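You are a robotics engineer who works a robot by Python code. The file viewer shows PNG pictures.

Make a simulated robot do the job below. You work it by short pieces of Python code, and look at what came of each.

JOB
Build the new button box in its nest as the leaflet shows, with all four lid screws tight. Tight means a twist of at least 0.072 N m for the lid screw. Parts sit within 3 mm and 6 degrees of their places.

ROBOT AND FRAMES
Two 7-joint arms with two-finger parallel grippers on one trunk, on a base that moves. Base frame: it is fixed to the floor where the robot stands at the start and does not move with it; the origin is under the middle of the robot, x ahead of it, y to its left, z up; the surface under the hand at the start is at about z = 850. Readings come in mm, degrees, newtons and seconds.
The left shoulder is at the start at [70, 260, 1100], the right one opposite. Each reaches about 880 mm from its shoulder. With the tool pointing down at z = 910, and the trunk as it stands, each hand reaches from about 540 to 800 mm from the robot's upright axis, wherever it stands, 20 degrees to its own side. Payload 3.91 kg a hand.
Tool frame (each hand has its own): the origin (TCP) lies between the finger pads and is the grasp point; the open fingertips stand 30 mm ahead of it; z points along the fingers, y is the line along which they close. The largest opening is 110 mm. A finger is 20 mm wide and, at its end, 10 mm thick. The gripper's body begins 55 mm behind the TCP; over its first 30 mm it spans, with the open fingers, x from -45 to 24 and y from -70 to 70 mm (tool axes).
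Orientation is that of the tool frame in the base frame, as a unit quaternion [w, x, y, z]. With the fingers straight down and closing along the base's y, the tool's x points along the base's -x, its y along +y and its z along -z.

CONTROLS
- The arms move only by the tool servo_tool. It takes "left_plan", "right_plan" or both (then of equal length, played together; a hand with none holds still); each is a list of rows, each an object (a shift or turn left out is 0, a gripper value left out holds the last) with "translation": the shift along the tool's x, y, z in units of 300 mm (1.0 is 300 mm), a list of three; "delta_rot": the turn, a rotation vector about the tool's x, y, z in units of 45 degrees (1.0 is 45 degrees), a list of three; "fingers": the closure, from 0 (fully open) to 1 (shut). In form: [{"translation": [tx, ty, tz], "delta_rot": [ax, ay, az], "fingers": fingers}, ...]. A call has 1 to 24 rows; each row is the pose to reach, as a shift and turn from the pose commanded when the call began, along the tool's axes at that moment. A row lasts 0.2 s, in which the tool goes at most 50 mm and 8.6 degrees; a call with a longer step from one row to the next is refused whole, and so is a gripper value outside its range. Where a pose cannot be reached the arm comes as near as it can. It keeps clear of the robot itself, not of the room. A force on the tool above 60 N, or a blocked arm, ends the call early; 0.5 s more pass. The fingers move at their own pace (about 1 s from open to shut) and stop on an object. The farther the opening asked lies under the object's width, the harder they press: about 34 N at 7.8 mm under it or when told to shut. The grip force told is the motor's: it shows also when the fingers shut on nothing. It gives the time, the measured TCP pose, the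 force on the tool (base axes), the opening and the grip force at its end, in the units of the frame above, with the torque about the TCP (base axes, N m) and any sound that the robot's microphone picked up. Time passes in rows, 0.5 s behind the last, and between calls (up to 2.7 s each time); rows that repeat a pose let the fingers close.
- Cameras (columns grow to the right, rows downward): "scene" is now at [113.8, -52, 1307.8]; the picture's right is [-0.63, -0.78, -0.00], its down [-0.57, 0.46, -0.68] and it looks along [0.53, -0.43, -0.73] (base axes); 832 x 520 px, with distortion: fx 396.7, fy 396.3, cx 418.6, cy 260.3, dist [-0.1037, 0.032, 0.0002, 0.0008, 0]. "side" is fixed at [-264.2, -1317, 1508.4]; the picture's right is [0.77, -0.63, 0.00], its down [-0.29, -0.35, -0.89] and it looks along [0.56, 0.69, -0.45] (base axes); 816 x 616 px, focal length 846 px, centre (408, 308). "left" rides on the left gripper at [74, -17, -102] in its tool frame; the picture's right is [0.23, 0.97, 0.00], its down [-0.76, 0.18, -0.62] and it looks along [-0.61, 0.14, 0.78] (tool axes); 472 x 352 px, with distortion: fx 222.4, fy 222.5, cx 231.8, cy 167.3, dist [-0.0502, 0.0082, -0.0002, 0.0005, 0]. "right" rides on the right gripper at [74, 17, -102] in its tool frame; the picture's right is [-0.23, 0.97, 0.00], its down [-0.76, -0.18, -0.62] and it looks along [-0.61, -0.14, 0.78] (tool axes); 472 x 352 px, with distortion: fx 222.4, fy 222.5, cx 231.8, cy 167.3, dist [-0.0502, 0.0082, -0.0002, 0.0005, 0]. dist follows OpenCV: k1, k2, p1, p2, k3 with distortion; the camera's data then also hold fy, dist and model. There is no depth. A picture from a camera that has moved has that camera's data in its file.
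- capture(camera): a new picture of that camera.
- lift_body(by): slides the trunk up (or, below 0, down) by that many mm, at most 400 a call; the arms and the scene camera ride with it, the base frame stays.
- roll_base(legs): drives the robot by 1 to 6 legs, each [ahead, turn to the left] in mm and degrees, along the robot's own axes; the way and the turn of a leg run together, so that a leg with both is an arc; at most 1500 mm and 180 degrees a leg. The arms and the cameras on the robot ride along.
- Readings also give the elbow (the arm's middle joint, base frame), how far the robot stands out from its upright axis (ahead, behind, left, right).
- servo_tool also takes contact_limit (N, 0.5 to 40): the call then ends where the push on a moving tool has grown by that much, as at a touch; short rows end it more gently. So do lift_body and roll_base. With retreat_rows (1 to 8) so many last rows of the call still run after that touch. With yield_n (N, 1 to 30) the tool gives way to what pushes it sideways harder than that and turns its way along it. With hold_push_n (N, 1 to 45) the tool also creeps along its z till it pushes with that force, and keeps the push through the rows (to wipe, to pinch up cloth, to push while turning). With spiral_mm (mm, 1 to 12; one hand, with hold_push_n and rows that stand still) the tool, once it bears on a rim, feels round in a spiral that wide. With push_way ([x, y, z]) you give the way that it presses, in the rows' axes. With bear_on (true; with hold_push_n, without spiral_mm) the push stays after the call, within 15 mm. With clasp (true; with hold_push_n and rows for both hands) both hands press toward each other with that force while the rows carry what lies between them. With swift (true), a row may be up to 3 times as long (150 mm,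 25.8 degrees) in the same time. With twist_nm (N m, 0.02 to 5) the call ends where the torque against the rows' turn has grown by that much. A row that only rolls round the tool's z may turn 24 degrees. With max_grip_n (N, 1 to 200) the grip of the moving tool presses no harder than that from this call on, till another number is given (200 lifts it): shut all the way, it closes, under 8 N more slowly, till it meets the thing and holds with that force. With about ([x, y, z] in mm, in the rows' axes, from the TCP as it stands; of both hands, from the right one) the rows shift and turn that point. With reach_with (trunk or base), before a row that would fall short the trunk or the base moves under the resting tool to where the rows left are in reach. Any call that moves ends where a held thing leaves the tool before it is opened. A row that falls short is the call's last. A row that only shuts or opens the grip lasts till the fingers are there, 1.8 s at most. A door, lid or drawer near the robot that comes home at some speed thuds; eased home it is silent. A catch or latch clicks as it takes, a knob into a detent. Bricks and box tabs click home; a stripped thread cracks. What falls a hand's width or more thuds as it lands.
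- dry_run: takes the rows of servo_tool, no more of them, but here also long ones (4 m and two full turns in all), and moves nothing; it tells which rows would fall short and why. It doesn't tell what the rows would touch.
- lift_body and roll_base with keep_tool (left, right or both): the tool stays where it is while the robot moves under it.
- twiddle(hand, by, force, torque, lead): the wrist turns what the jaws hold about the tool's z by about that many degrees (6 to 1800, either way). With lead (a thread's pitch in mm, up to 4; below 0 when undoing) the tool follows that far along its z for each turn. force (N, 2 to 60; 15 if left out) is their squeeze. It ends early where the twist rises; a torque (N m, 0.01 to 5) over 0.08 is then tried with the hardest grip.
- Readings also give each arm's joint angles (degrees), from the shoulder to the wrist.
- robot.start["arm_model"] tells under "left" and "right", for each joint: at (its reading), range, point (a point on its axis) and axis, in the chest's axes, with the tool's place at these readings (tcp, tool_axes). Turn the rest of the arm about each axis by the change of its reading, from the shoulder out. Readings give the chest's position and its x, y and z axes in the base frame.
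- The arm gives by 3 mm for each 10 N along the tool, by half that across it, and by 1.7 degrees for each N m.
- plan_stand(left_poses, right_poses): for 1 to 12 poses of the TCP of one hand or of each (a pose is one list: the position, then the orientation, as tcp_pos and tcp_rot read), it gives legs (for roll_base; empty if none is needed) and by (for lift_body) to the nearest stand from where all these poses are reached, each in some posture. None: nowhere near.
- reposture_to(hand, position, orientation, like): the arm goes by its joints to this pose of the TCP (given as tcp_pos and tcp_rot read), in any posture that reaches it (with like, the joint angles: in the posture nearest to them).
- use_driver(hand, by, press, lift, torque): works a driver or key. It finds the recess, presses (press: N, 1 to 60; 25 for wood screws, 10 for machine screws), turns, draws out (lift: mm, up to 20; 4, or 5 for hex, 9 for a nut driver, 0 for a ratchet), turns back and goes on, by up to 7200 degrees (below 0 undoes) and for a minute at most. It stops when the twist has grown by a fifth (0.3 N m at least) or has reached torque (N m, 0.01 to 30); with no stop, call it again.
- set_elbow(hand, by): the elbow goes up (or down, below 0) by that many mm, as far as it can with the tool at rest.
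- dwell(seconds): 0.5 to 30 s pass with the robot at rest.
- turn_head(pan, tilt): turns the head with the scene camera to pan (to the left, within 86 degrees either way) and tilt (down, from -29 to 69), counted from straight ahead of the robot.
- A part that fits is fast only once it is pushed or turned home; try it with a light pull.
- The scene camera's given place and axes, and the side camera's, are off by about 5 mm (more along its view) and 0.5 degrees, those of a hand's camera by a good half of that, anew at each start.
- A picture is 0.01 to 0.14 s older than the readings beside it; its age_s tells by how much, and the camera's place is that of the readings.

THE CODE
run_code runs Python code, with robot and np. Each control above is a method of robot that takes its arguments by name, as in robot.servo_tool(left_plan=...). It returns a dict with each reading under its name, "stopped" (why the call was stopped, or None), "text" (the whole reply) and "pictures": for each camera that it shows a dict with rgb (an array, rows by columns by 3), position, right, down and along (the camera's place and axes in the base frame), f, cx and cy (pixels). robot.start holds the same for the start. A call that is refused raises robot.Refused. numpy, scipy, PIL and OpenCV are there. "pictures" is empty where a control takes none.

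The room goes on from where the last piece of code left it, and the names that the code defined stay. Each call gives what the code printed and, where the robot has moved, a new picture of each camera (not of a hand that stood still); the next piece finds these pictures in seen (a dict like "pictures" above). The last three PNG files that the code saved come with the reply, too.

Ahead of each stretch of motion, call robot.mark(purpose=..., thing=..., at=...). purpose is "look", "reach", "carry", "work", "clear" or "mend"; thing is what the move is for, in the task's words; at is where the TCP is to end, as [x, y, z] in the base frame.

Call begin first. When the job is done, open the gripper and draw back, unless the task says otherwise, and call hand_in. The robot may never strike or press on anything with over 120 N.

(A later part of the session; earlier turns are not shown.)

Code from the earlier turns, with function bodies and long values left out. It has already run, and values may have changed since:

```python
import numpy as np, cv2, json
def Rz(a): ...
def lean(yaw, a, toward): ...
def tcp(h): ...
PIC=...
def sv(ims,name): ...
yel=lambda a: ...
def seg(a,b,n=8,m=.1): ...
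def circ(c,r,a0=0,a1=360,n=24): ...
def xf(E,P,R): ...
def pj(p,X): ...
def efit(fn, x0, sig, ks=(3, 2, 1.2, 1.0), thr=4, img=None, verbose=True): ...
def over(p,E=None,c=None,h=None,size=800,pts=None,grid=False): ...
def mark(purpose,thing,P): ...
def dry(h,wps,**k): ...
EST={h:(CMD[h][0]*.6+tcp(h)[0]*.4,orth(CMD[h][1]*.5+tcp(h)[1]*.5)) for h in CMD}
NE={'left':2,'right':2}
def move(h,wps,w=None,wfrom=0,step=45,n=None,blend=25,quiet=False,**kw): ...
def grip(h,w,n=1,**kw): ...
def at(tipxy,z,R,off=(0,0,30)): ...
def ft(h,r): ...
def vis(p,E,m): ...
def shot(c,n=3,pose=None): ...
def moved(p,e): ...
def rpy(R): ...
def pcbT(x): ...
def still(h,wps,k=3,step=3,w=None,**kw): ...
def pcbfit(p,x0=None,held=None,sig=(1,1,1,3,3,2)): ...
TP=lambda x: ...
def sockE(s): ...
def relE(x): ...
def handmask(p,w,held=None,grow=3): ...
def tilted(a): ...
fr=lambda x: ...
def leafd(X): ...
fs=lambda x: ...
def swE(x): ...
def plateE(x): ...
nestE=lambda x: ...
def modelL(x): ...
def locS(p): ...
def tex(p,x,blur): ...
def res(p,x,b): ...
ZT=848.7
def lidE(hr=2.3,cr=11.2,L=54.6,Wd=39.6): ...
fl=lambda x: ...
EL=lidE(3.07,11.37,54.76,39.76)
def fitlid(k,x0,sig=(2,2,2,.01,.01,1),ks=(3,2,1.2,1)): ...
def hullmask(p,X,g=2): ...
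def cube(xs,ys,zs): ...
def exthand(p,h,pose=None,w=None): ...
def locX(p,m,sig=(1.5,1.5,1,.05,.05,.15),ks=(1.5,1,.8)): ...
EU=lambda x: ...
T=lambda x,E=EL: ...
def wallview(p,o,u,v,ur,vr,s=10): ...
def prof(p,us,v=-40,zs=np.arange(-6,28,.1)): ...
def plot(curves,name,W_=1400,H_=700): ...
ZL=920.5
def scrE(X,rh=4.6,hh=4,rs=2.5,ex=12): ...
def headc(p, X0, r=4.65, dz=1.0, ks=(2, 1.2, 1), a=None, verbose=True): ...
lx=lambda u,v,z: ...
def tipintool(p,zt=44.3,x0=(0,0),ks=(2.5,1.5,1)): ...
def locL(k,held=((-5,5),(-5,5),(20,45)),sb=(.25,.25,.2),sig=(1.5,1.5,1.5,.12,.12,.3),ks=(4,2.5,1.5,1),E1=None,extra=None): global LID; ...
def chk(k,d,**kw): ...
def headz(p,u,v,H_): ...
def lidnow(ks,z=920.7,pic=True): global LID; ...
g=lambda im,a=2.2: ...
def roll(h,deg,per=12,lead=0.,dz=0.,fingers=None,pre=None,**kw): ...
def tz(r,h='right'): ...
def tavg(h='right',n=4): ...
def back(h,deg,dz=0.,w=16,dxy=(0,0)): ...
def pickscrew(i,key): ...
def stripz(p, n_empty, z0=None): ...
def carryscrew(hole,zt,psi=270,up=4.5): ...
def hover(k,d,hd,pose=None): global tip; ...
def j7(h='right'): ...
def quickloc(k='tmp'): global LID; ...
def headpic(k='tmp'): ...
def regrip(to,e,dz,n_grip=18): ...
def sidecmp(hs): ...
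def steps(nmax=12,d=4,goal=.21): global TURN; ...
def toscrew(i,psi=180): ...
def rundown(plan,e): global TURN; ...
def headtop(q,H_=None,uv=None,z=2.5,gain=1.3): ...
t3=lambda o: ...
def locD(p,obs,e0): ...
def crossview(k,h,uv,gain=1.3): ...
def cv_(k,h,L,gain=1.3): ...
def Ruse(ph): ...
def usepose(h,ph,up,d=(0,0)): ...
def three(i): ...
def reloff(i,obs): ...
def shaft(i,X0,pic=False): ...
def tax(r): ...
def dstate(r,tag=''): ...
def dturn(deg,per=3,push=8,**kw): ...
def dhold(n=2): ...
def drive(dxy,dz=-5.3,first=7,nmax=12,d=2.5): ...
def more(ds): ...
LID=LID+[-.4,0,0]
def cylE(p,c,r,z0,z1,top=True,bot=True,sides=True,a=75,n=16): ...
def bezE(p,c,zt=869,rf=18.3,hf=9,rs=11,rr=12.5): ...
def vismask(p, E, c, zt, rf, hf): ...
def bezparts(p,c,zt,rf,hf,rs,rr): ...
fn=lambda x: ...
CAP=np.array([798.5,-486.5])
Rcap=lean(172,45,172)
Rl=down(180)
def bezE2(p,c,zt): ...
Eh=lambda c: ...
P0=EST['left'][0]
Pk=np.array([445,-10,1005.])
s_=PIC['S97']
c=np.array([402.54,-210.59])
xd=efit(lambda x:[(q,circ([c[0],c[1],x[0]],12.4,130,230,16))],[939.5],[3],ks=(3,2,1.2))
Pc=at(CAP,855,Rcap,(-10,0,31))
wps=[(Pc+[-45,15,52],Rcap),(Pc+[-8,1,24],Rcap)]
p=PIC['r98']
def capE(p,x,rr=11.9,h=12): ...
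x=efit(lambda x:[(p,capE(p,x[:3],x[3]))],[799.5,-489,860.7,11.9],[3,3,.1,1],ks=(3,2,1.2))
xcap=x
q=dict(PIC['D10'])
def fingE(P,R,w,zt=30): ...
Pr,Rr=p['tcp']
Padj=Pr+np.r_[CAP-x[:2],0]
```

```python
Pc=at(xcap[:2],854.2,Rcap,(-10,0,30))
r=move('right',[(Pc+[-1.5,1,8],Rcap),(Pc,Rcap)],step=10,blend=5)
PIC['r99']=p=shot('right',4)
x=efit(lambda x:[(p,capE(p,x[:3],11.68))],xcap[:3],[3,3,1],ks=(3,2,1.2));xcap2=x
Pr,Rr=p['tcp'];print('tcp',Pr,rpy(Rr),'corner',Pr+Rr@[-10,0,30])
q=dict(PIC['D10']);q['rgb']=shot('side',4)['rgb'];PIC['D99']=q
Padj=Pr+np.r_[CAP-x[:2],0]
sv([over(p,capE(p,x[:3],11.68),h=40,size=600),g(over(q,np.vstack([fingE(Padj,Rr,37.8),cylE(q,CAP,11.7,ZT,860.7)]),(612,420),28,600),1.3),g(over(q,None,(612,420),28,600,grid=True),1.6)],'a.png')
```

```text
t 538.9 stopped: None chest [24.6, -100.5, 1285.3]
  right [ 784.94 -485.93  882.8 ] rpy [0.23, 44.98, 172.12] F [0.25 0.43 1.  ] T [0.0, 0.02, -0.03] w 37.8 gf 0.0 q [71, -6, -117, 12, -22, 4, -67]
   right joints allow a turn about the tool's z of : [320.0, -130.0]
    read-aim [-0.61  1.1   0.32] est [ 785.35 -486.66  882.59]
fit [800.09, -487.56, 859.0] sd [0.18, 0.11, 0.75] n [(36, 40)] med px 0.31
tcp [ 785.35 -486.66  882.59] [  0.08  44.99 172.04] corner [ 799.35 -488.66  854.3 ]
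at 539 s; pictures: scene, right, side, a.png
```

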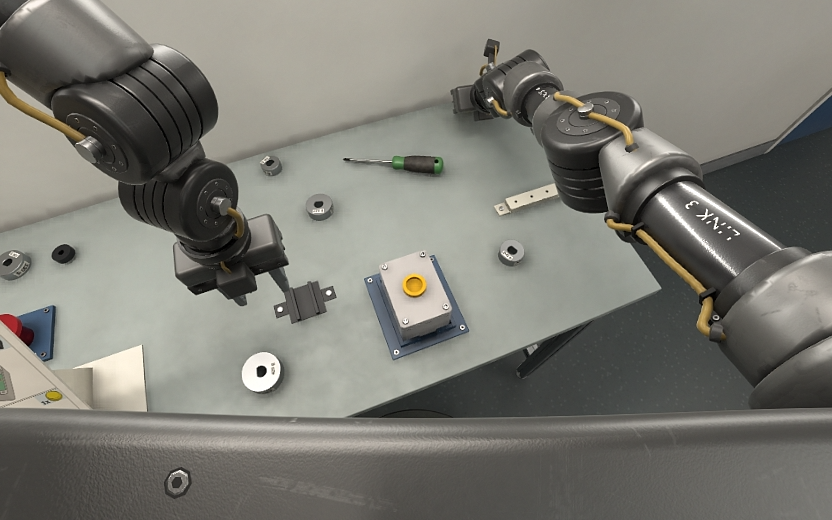

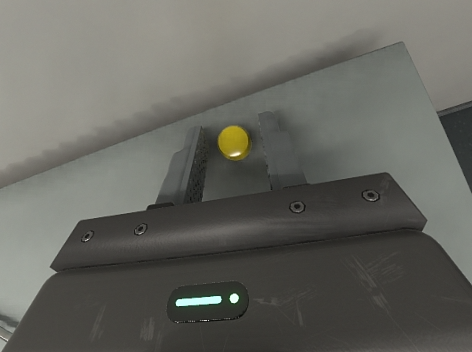

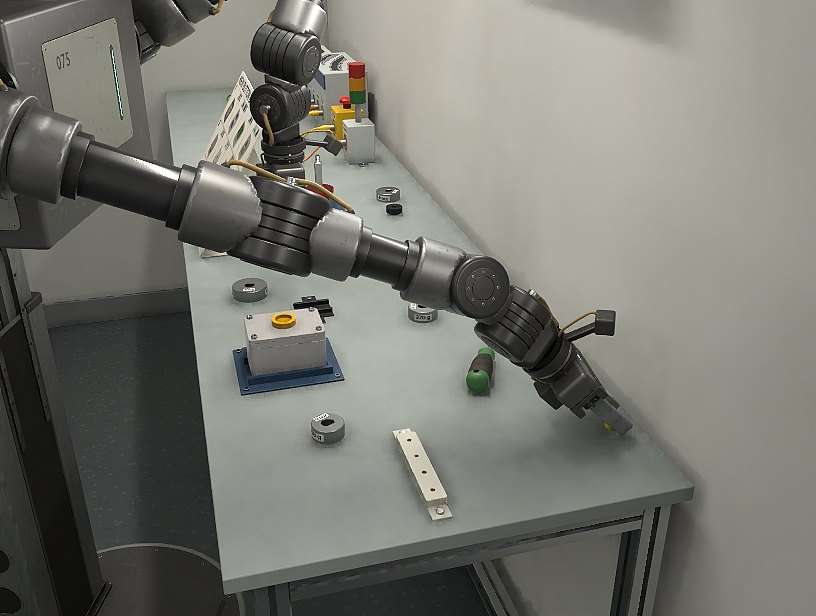

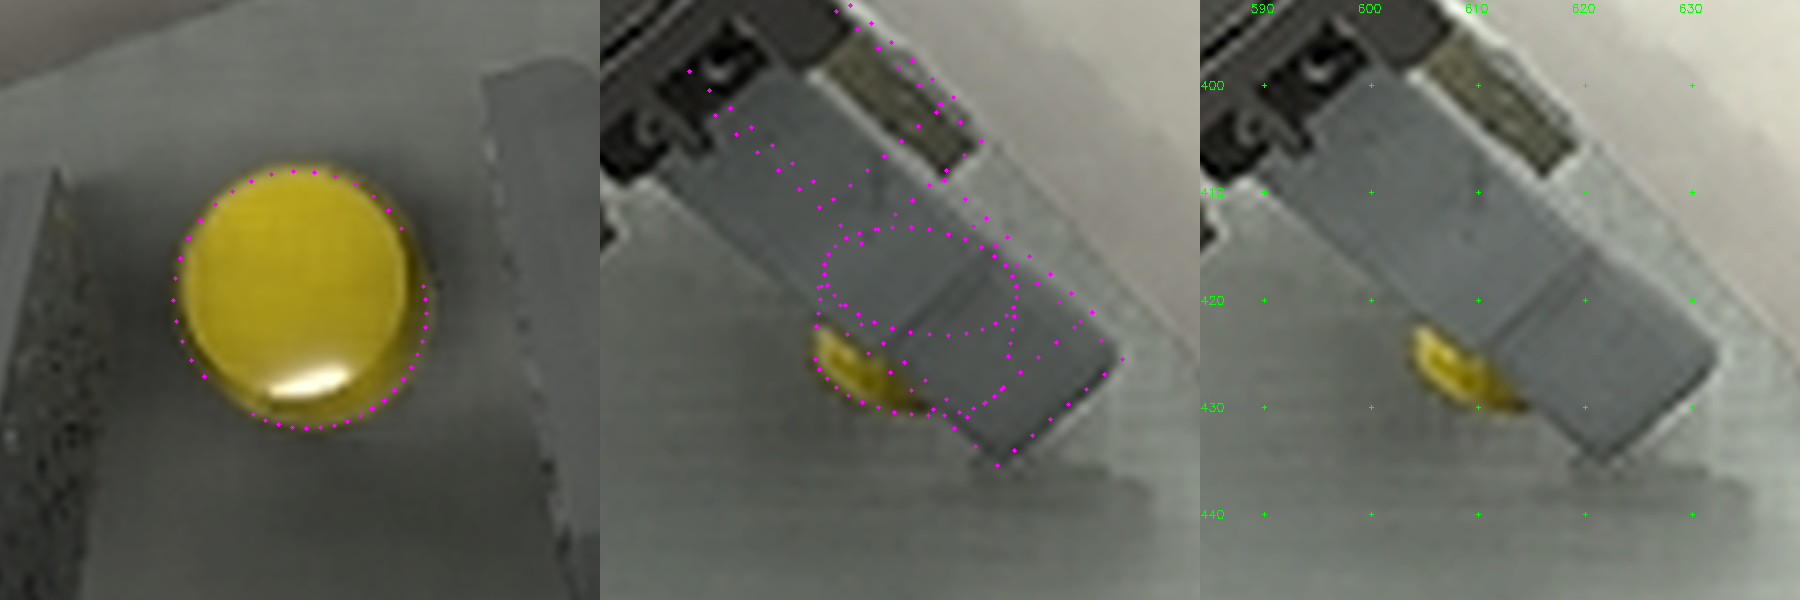

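```python
r=grip('right',0,max_grip_n=22)
PIC['r100']=p=shot('right',4)
x=efit(lambda x:[(p,capE(p,x[:3],11.9))],np.r_[xcap2[:2],860.7],[3,3,.3],ks=(3,2,1.2),img=yel);xcap3=x
Pr,Rr=p['tcp'];print('tcp',Pr,rpy(Rr),'corner',Pr+Rr@[-10,0,30])
sv([over(p,capE(p,x[:3],11.9),h=35,size=700),g(over(p,None,pj(p,x[None,:3])[0],35,700),1.4)],'a.png')
```

```text
t 540.1 stopped: None chest [24.9, -100.1, 1284.9]
  right [ 785.26 -485.14  883.2 ] rpy [0.4, 45.27, 172.39] F [-0.13 -0.71  0.3 ] T [0.0, -0.02, -0.01] w 21.5 gf 19.8 q [72, -4, -115, 17, -22, 1, -68]
   left_mean force : [-0.25, 0.11, 0.04]
   right_mean force : [-0.01, 0.04, 0.25]
   right joints allow a turn about the tool's z of : [320.0, -130.0]
fit [801.47, -488.07, 854.24] sd [0.17, 0.13, 0.68] n [(36, 40)] med px 0.18
tcp [ 785.35 -486.66  882.59] [  0.08  44.99 172.04] corner [ 799.35 -488.66  854.3 ]
at 540 s; pictures: scene, right, side, a.png
```

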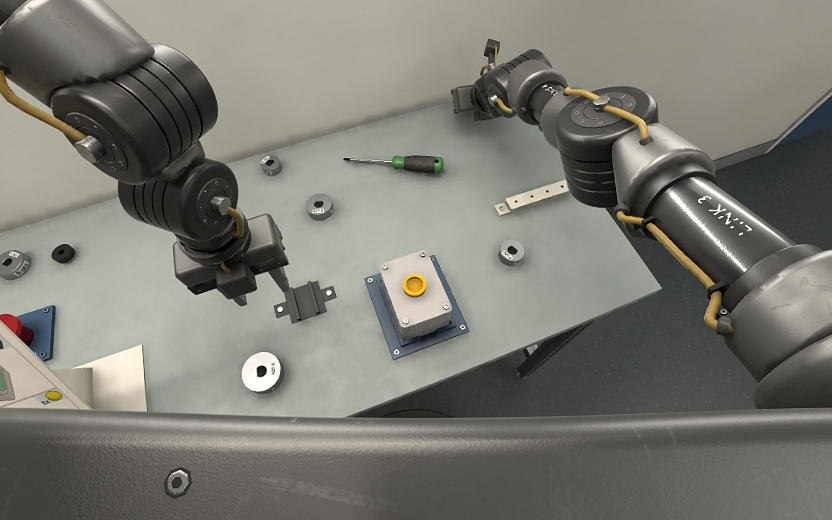

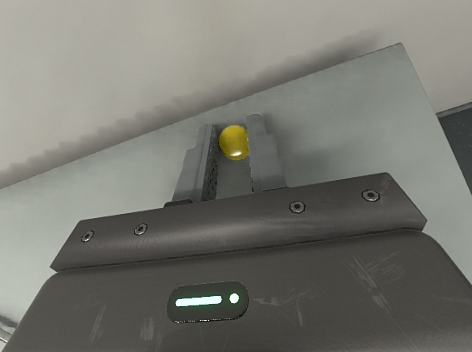

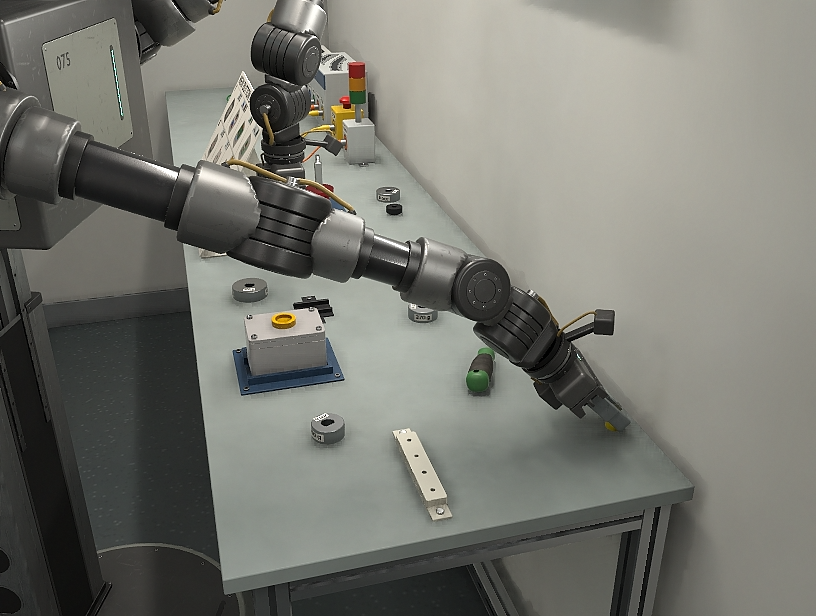

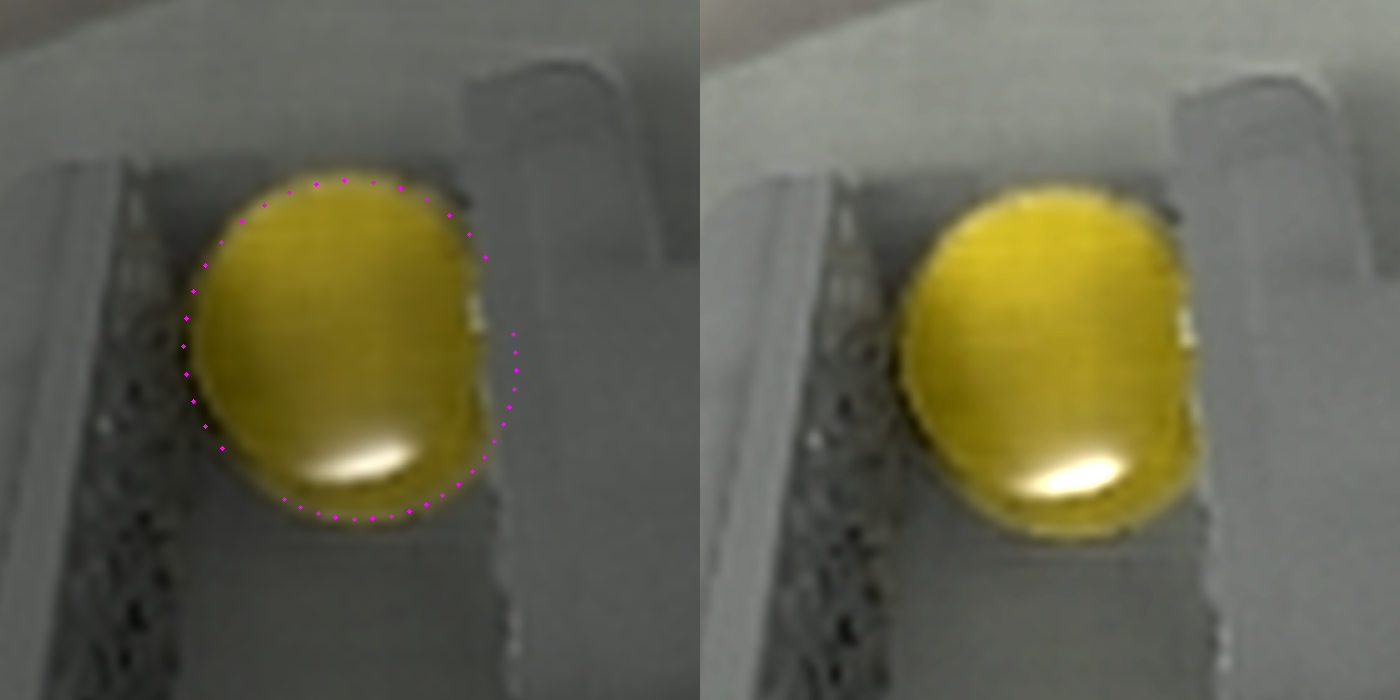

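```python
OFFC=Rr.T@(np.array([799.9,-488.74,848.4])-Pr);print(OFFC)
ZB=928.7
Rbx=lean(268,45.1,268)
Ph=at(LID[:2],ZB+7,Rbx,OFFC);P0=EST['right'][0]
wps=[(P0+[-8,1,40],Rcap),(np.array([690,-440,985.]),lean(188,45,188)),(Ph+[25,-15,18],Rbx),(Ph,Rbx)]
dry('right',wps)
mark('carry','cap',Ph-[0,0,12])
r=move('right',wps,step=40,blend=25)
PIC['r101']=p=shot('right',4);PIC['l101']=shot('left',4)
sv([over(p,np.vstack([xf(EL,lx(0,0,ZL),Rz(LID[2])),bezE2(p,LID[:2],ZB)]),(232,145),100,850),over(PIC['l101'],None,(405,178),40,850)],'a.png')
```

```text
[-13.78  -0.01  34.57]
right sim(ok,margin,leaf,j7) [(True, 27, 701, -71), (True, 42, 709, -72), (True, 48, 692, -78), (True, 49, 671, -88), (True, 42, 650, -97), (True, 36, 625, -106), (True, 32, 596, -113), (True, 27, 563, -117)] (True, 26, 555, -117) allok True minleaf 555 [  74.   30.  -95.  118.  -43.    1. -117.]
16 every row is in reach
t 544.1 stopped: None chest [24.6, -99.3, 1288.1]
  right [ 403.01 -226.03  968.8 ] rpy [0.57, 45.11, -91.67] F [ 0.14  0.17 -0.6 ] T [0.02, 0.04, -0.04] w 21.5 gf 19.5 q [87, 26, -116, 119, -24, 2, -115]
   right joints allow a turn about the tool's z of : [290.0, -60.0]
    read-aim [ 1.   -0.03 -1.06] est [ 402.27 -226.01  969.6 ]
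at 544 s; pictures: scene, right, side, a.png
```

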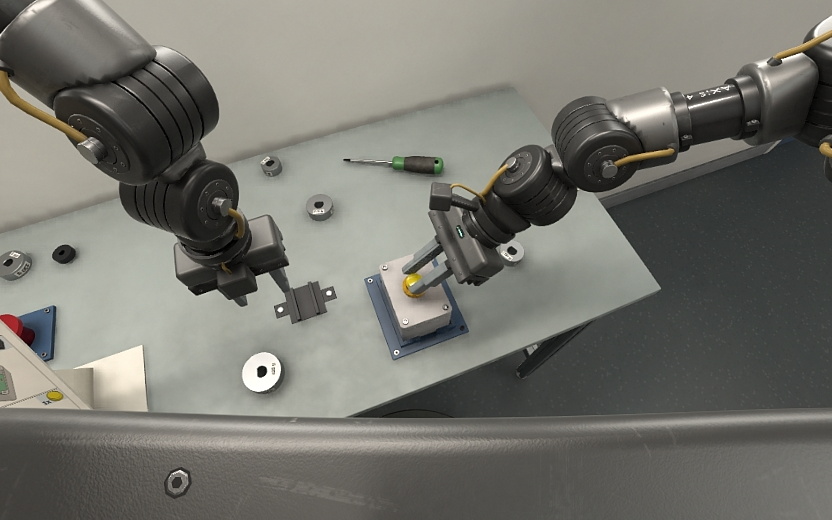

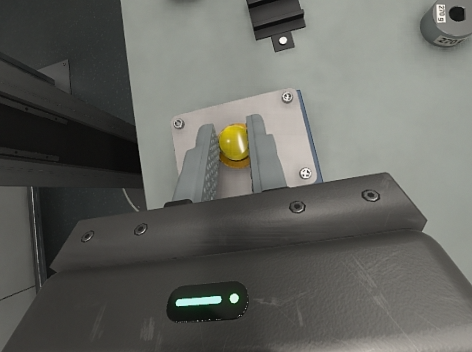

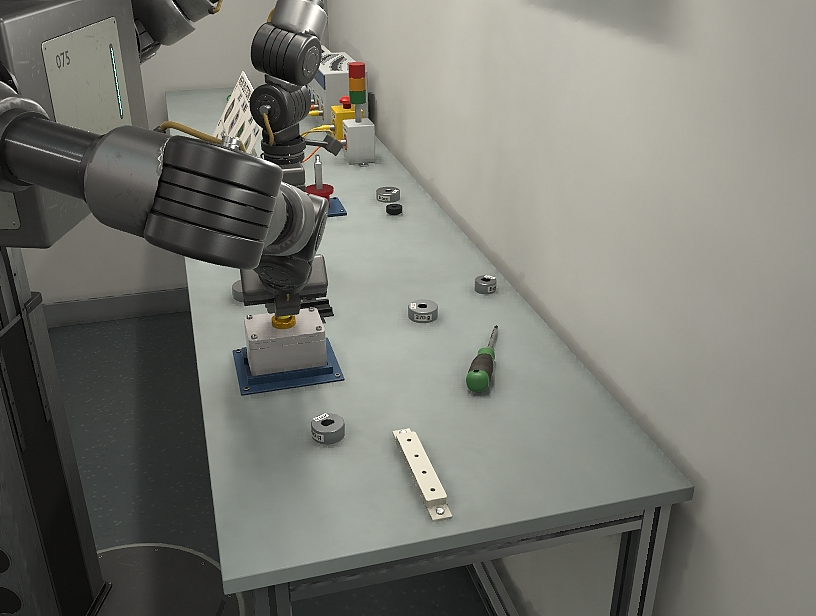

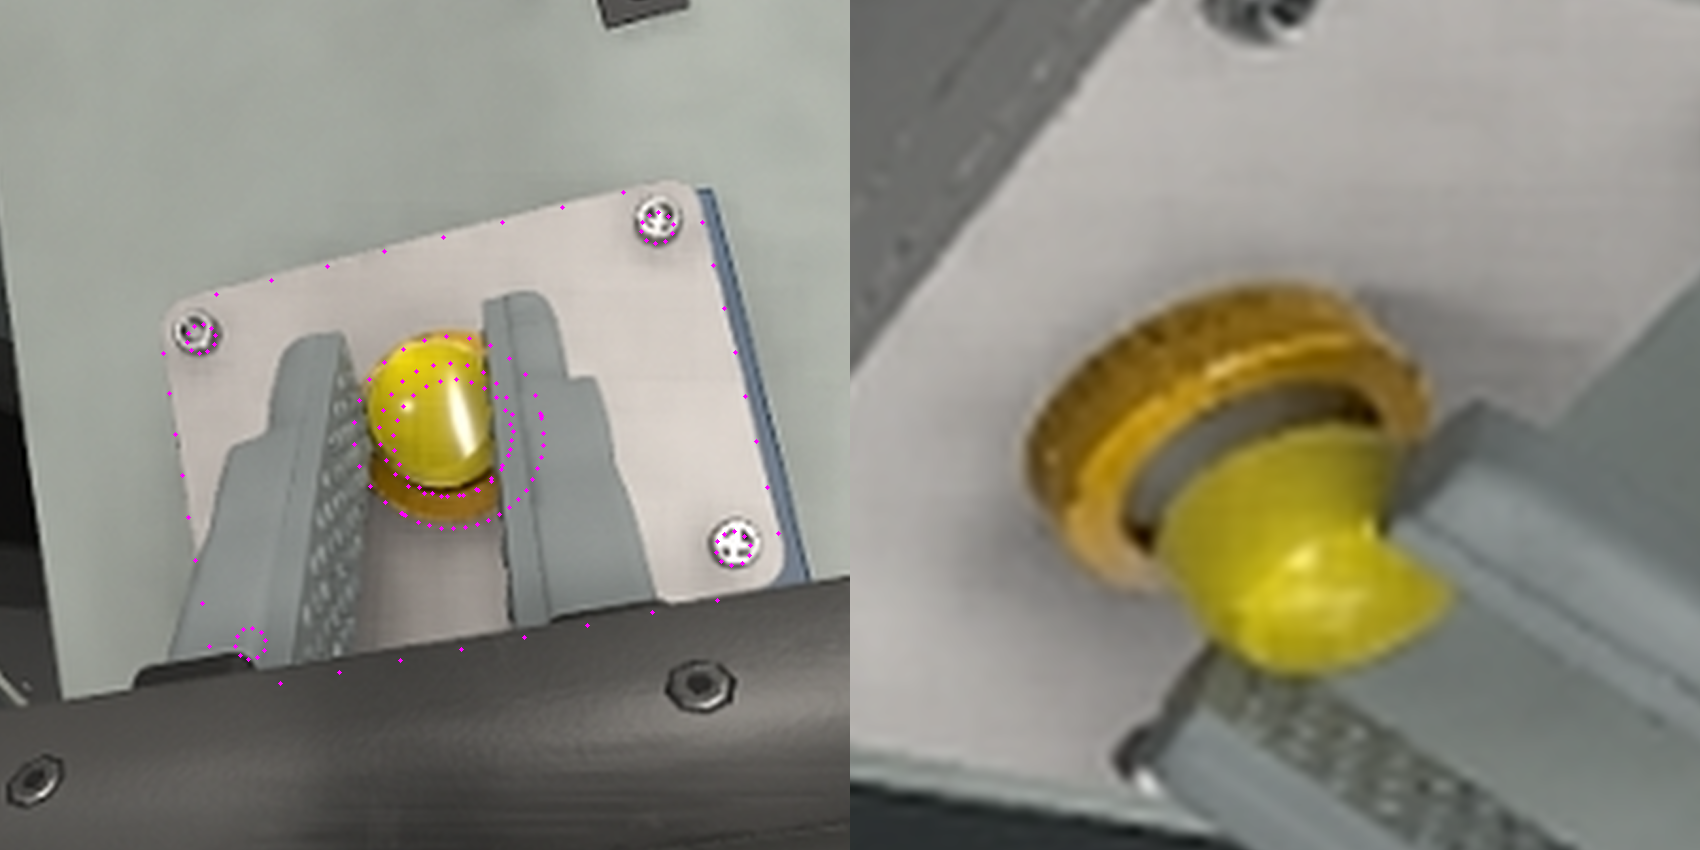

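```python
ELo=EL[(np.abs(EL[:,0])>52)|(np.abs(EL[:,1])>37)]
def locLid(k,m,sig=(2,2,2,.15,.15,.3),ex=None):
    p=PIC[k];E=xf(ELo,lx(0,0,ZL),Rz(LID[2]));E=E[vis(p,E,m)]
    if ex is not None: E=np.vstack([E,ex])
    x=efit(lambda x:[(moved(p,x),E)],np.zeros(6),sig,ks=(3,2,1.2,1));q=moved(p,x);q['E']=E;PIC[k]=q;return q
def capmeas(kr,kl):
    p=PIC[kr];qr=locLid(kr,handmask(p,p['w'],((-5,5),(-5,5),(20,30))))
    p=PIC[kl];Pr,Rr=qr['tcp']
    m=hullmask(p,cube((-12,12),(-32,32),(-60,32))@Rr.T+Pr)
    ql=locLid(kl,m,ex=np.vstack([circ([LID[0],LID[1],ZL],17.2,20,140,12),circ([LID[0],LID[1],ZB],12.3,20,140,12)]))
    c0=Pr+Rr@OFFC
    def fn(x):
        c=x[:3];rr=x[3];t=c+[0,0,10.5]
        return [(qr,np.vstack([circ(t,rr,85,215,14),circ(c+[0,0,.3],rr,255,300,8)])),(ql,np.vstack([circ(c,rr,25,145,14),circ(c+[0,0,11],rr-.5,200,290,10),cylE(ql,c,rr,c[2],c[2]+11,top=False,bot=False)[4:]]))]
    x=efit(fn,np.r_[c0,11.7],[1.5,1.5,1.5,.4],ks=(2,1.2,1))
    print('tcp',Pr,rpy(Rr),'cap by tcp',c0,'err',LID[:2]-c0[:2],'| by image',x[:3],'err',LID[:2]-x[:2])
    (a,Ea),(b,Eb)=fn(x)
    sv([over(a,np.vstack([Ea,a['E'],circ([LID[0],LID[1],ZB],12.3)]),(236,143),40,600),over(a,a['E'],(236,143),90,600),over(b,np.vstack([Eb,b['E']]),(405,182),35,600)],'a.png')
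    EST['right']=qr['tcp'];NE['right']=5;return x
xm=capmeas('r101','l101')
```

```text
fit [-0.33, -1.03, 0.31, 0.0, -0.02, 0.15] sd [0.21, 0.23, 0.31, 0.15, 0.15, 0.16] n [(20, 20)] med px 0.1
fit [0.15, -0.76, -1.45, -0.01, 0.24, 0.03] sd [0.71, 0.53, 0.76, 0.13, 0.19, 0.18] n [(49, 49)] med px 0.14
fit [402.63, -211.88, 934.69, 11.8] sd [0.15, 0.07, 0.11, 0.06] n [(21, 22), (27, 28)] med px 0.25
tcp [ 401.94 -227.04  969.91] [  0.17  45.1  -91.75] cap by tcp [ 402.49 -212.29  935.75] err [0.04 1.04] | by image [ 402.63 -211.88  934.69] err [-0.11  0.63]
at 544 s; pictures: a.png
```

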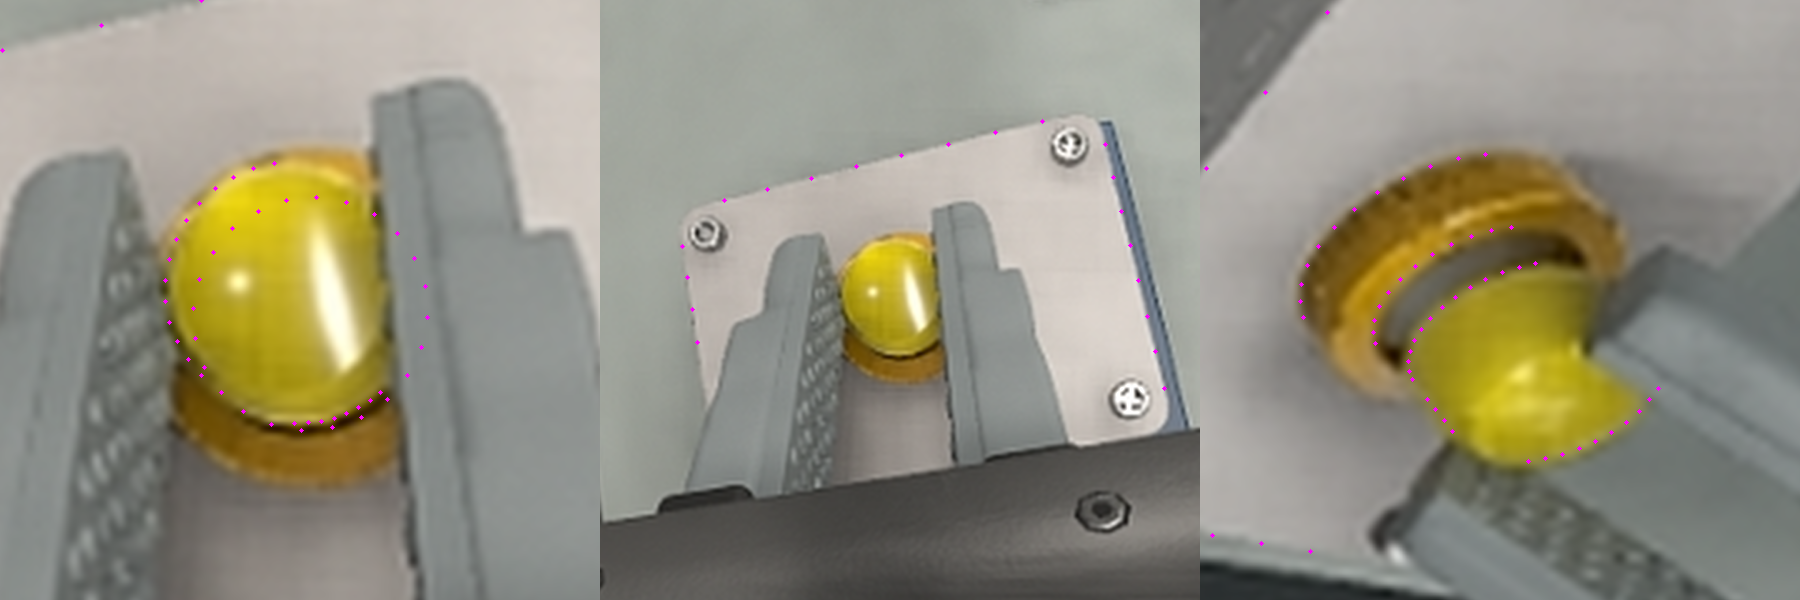

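```python
P,R=EST['right']
r=move('right',[(P+[0,0.5,-4.3],R)],step=2.5)
PIC['r102']=shot('right',4);PIC['l102']=shot('left',4)
xm=capmeas('r102','l102')
```

```text
t 544.8 stopped: None chest [24.8, -99.3, 1288.0]
  right [ 403.04 -224.83  966.3 ] rpy [0.57, 45.11, -91.67] F [-0.61 -1.35 -0.5 ] T [-0.03, -0.01, 0.01] w 21.5 gf 19.4 q [87, 26, -116, 118, -24, 2, -115]
   right joints allow a turn about the tool's z of : [290.0, -60.0]
    read-aim [1.1  1.72 0.69] est [ 402.16 -226.2   965.75]
fit [0.49, 0.57, 0.31, -0.01, 0.03, -0.01] sd [0.19, 0.22, 0.28, 0.15, 0.15, 0.15] n [(21, 21)] med px 0.12
fit [0.37, -0.48, -1.25, -0.01, 0.25, 0.04] sd [0.78, 0.54, 0.77, 0.13, 0.19, 0.2] n [(48, 48)] med px 0.15
fit [403.16, -210.63, 931.31, 11.82] sd [0.11, 0.06, 0.1, 0.06] n [(21, 22), (27, 28)] med px 0.09
tcp [ 402.65 -225.63  966.05] [  0.22  45.09 -91.77] cap by tcp [ 403.23 -210.88  931.89] err [-0.7  -0.37] | by image [ 403.16 -210.63  931.31] err [-0.63 -0.61]
at 545 s; pictures: scene, right, side, a.png
```

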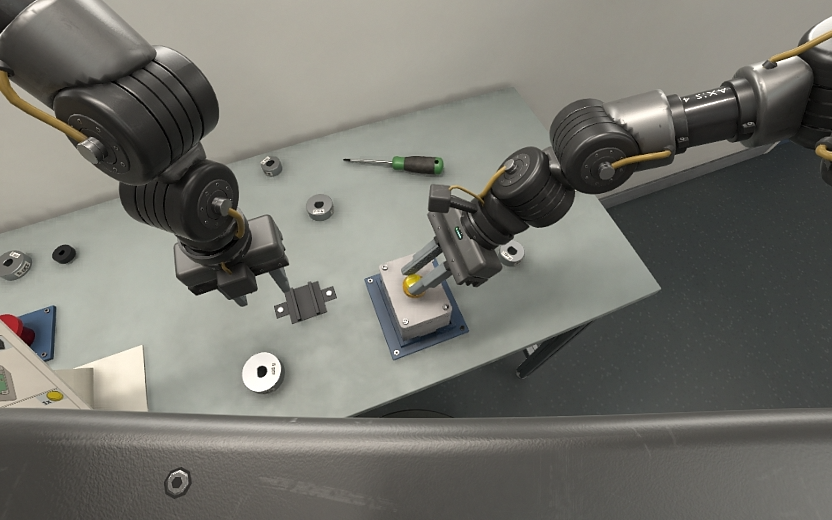

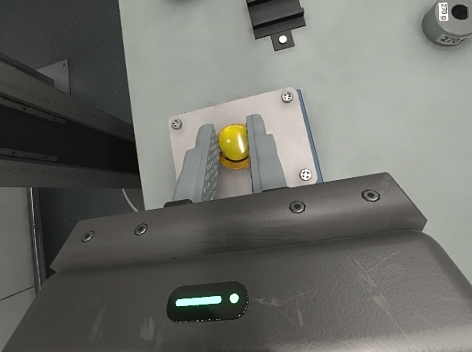

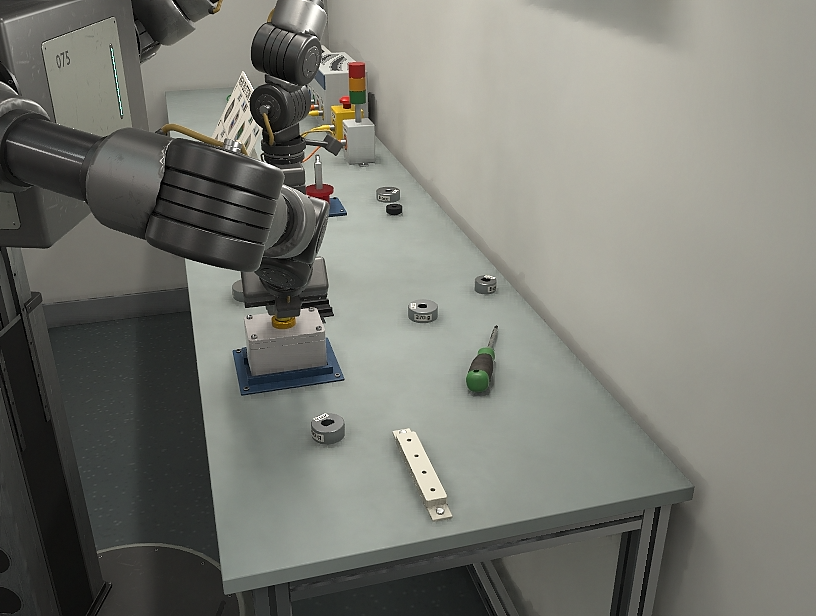

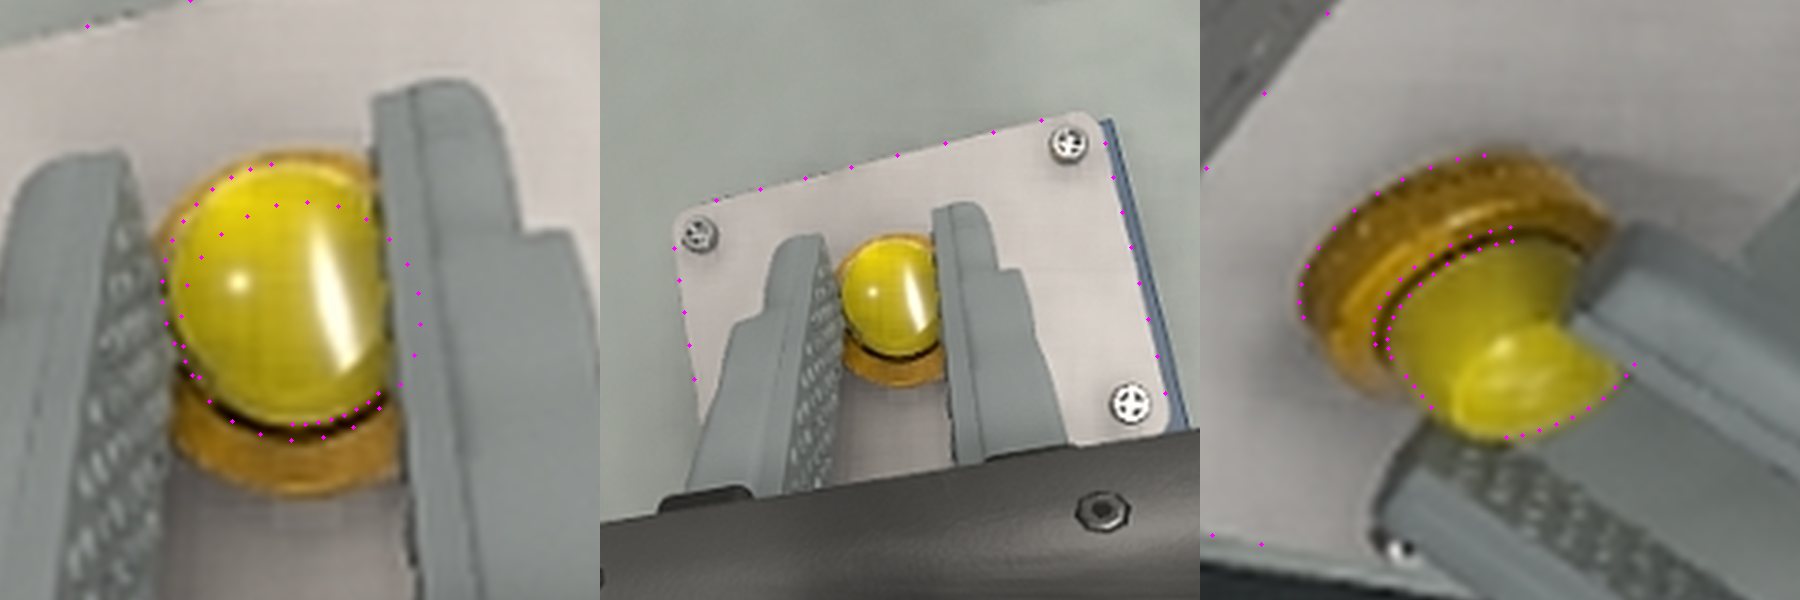

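```python
P,R=EST['right']
r=move('right',[(P+[-.45,-.45,-1.8],R),(P+[-.45,-.45,-10],R)],step=1.5,blend=.5,contact_limit=4)
ft('right',r)
PIC['r103']=shot('right',4);PIC['l103']=shot('left',4)
sv([over(PIC['r103'],None,(236,143),40,600),over(PIC['l103'],None,(405,182),35,600),over(shot('side',4),None,(284,318),22,600)],'b.png')
```

```text
t 546.8 stopped: stopped in row 7 (right hand): the force on the tool changed by as much as was asked; the commanded pose now lies on the row's line, as far along as the tool got chest [24.7, -99.2, 1288.0]
  right [ 401.97 -226.38  960.9 ] rpy [0.57, 45.11, -91.67] F [-1.05  1.18  1.3 ] T [-0.01, -0.01, -0.01] w 21.2 gf 19.9 q [86, 26, -117, 118, -24, 2, -116]
   right joints allow a turn about the tool's z of : [290.0, -60.0]
   stopped in row 7 (right hand) : the force on the tool changed by as much as was asked; the commanded pose now lies on the row's line, as far along as the tool got
    read-aim [-0.23 -0.3   4.85] est [ 401.97 -226.38  960.9 ]
   F [-1.05  1.18  1.3 ] T(Nmm) [ -5.21 -13.15 -10.  ] contact at (n,t) from TCP ~ [10.11 -4.  ]
at 547 s; pictures: scene, right, side, b.png
```

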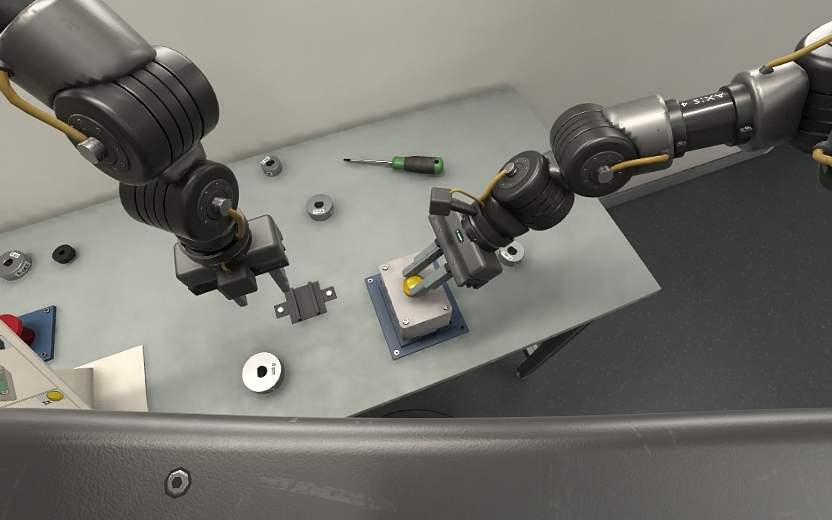

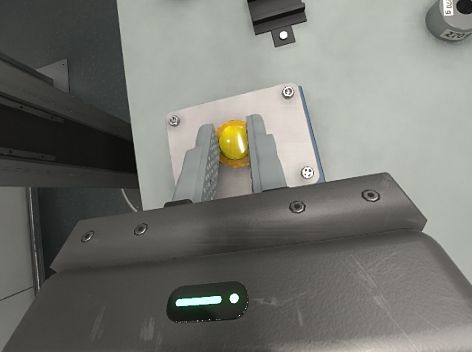

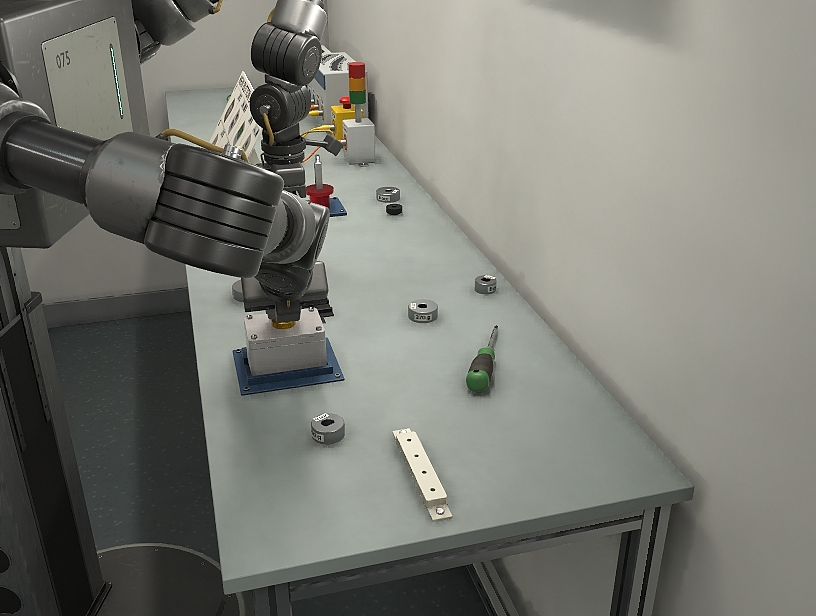

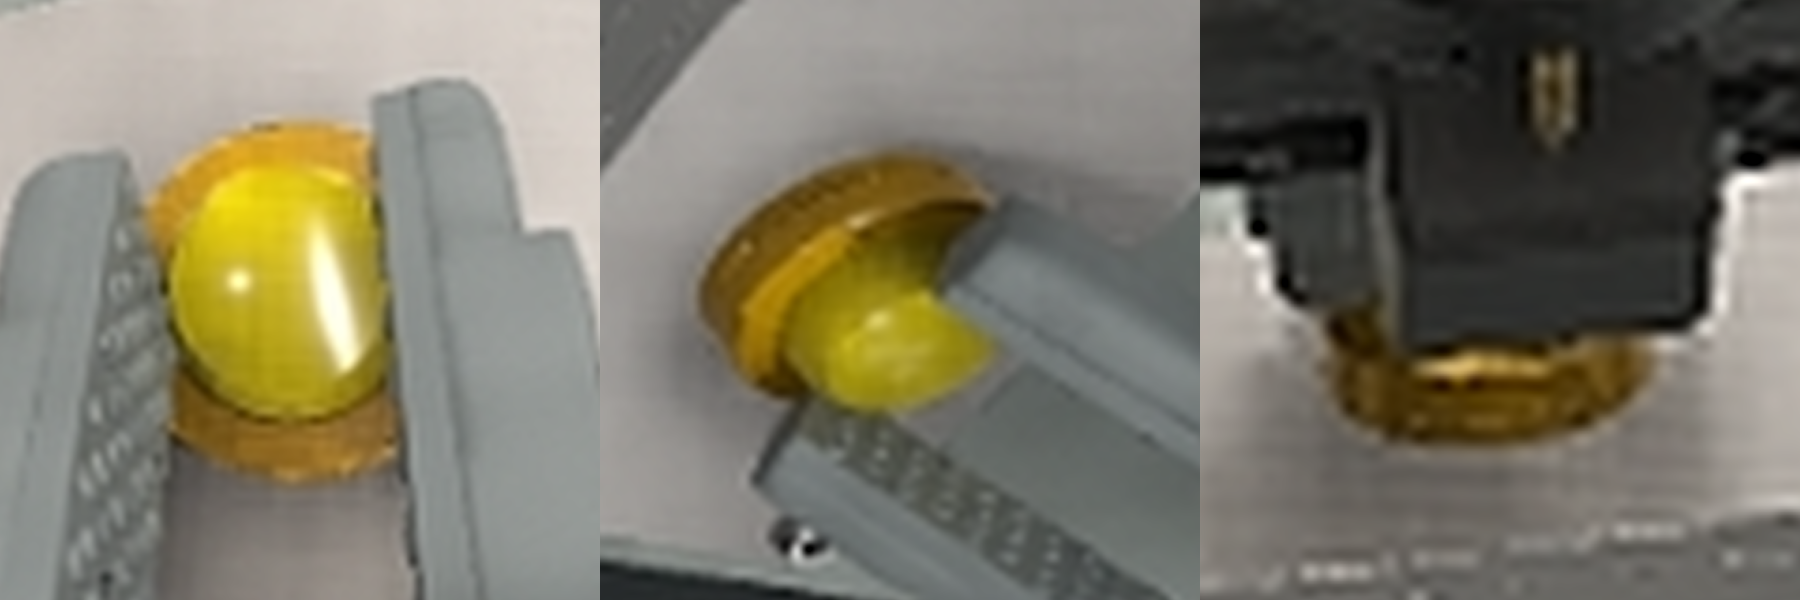

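```python
xm=capmeas('r103','l103')
P,R=EST['right']
mark('work','cap',P+[0,0,-2.5])
r=move('right',[(P+[0,0.1,-8],R)],step=1.5,contact_limit=15)
ft('right',r)
PIC['r104']=shot('right',4);PIC['l104']=shot('left',4)
sv([over(PIC['r104'],None,(236,143),40,600),over(PIC['l104'],None,(405,182),35,600),over(shot('scene',4),None,(414,286),22,600)],'b.png')
p=PIC['r104'];q=locLid('r104',handmask(p,p['w'],((-5,5),(-5,5),(20,30))));print(q['tcp'][0],q['tcp'][0]+q['tcp'][1]@OFFC)
```

```text
fit [-0.08, -0.33, -0.64, -0.02, 0.02, 0.12] sd [0.18, 0.21, 0.27, 0.15, 0.15, 0.15] n [(21, 21)] med px 0.11
fit [0.65, 0.02, -0.81, 0.01, 0.11, -0.03] sd [0.73, 0.55, 0.75, 0.13, 0.16, 0.19] n [(42, 47)] med px 0.15
fit [402.92, -211.33, 925.92, 11.28] sd [0.12, 0.09, 0.14, 0.08] n [(22, 22), (19, 28)] med px 0.26
tcp [ 401.89 -226.7   960.26] [  0.54  45.09 -91.56] cap by tcp [ 402.61 -211.96  926.1 ] err [-0.09  0.72] | by image [ 402.92 -211.33  925.92] err [-0.4   0.09]
t 548.8 stopped: stopped in row 7 (right hand): the force on the tool changed by as much as was asked; the commanded pose now lies on the row's line, as far along as the tool got chest [24.6, -99.3, 1287.9]
  right [ 403.11 -227.52  959.2 ] rpy [0.25, 45.55, -91.73] F [0.41 0.07 1.4 ] T [0.04, 0.02, 0.09] w 21.1 gf 19.5 q [86, 27, -116, 117, -24, 3, -116]
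   right joints allow a turn about the tool's z of : [290.0, -60.0]
   heard : snap
   stopped in row 7 (right hand) : the force on the tool changed by as much as was asked; the commanded pose now lies on the row's line, as far along as the tool got
    read-aim [ 1.22 -0.91  6.94] est [ 403.11 -227.52  959.2 ]
   F [0.41 0.07 1.4 ] T(Nmm) [28.77 34.24 90.  ] contact at (n,t) from TCP ~ [-24.46  20.55]
fit [-0.92, 0.7, 0.52, -0.01, -0.01, 0.5] sd [0.17, 0.22, 0.23, 0.15, 0.15, 0.17] n [(22, 22)] med px 0.1
[ 402.19 -226.82  959.72] [ 402.67 -211.8   925.67]
at 549 s; pictures: scene, side, a.png, b.png
```

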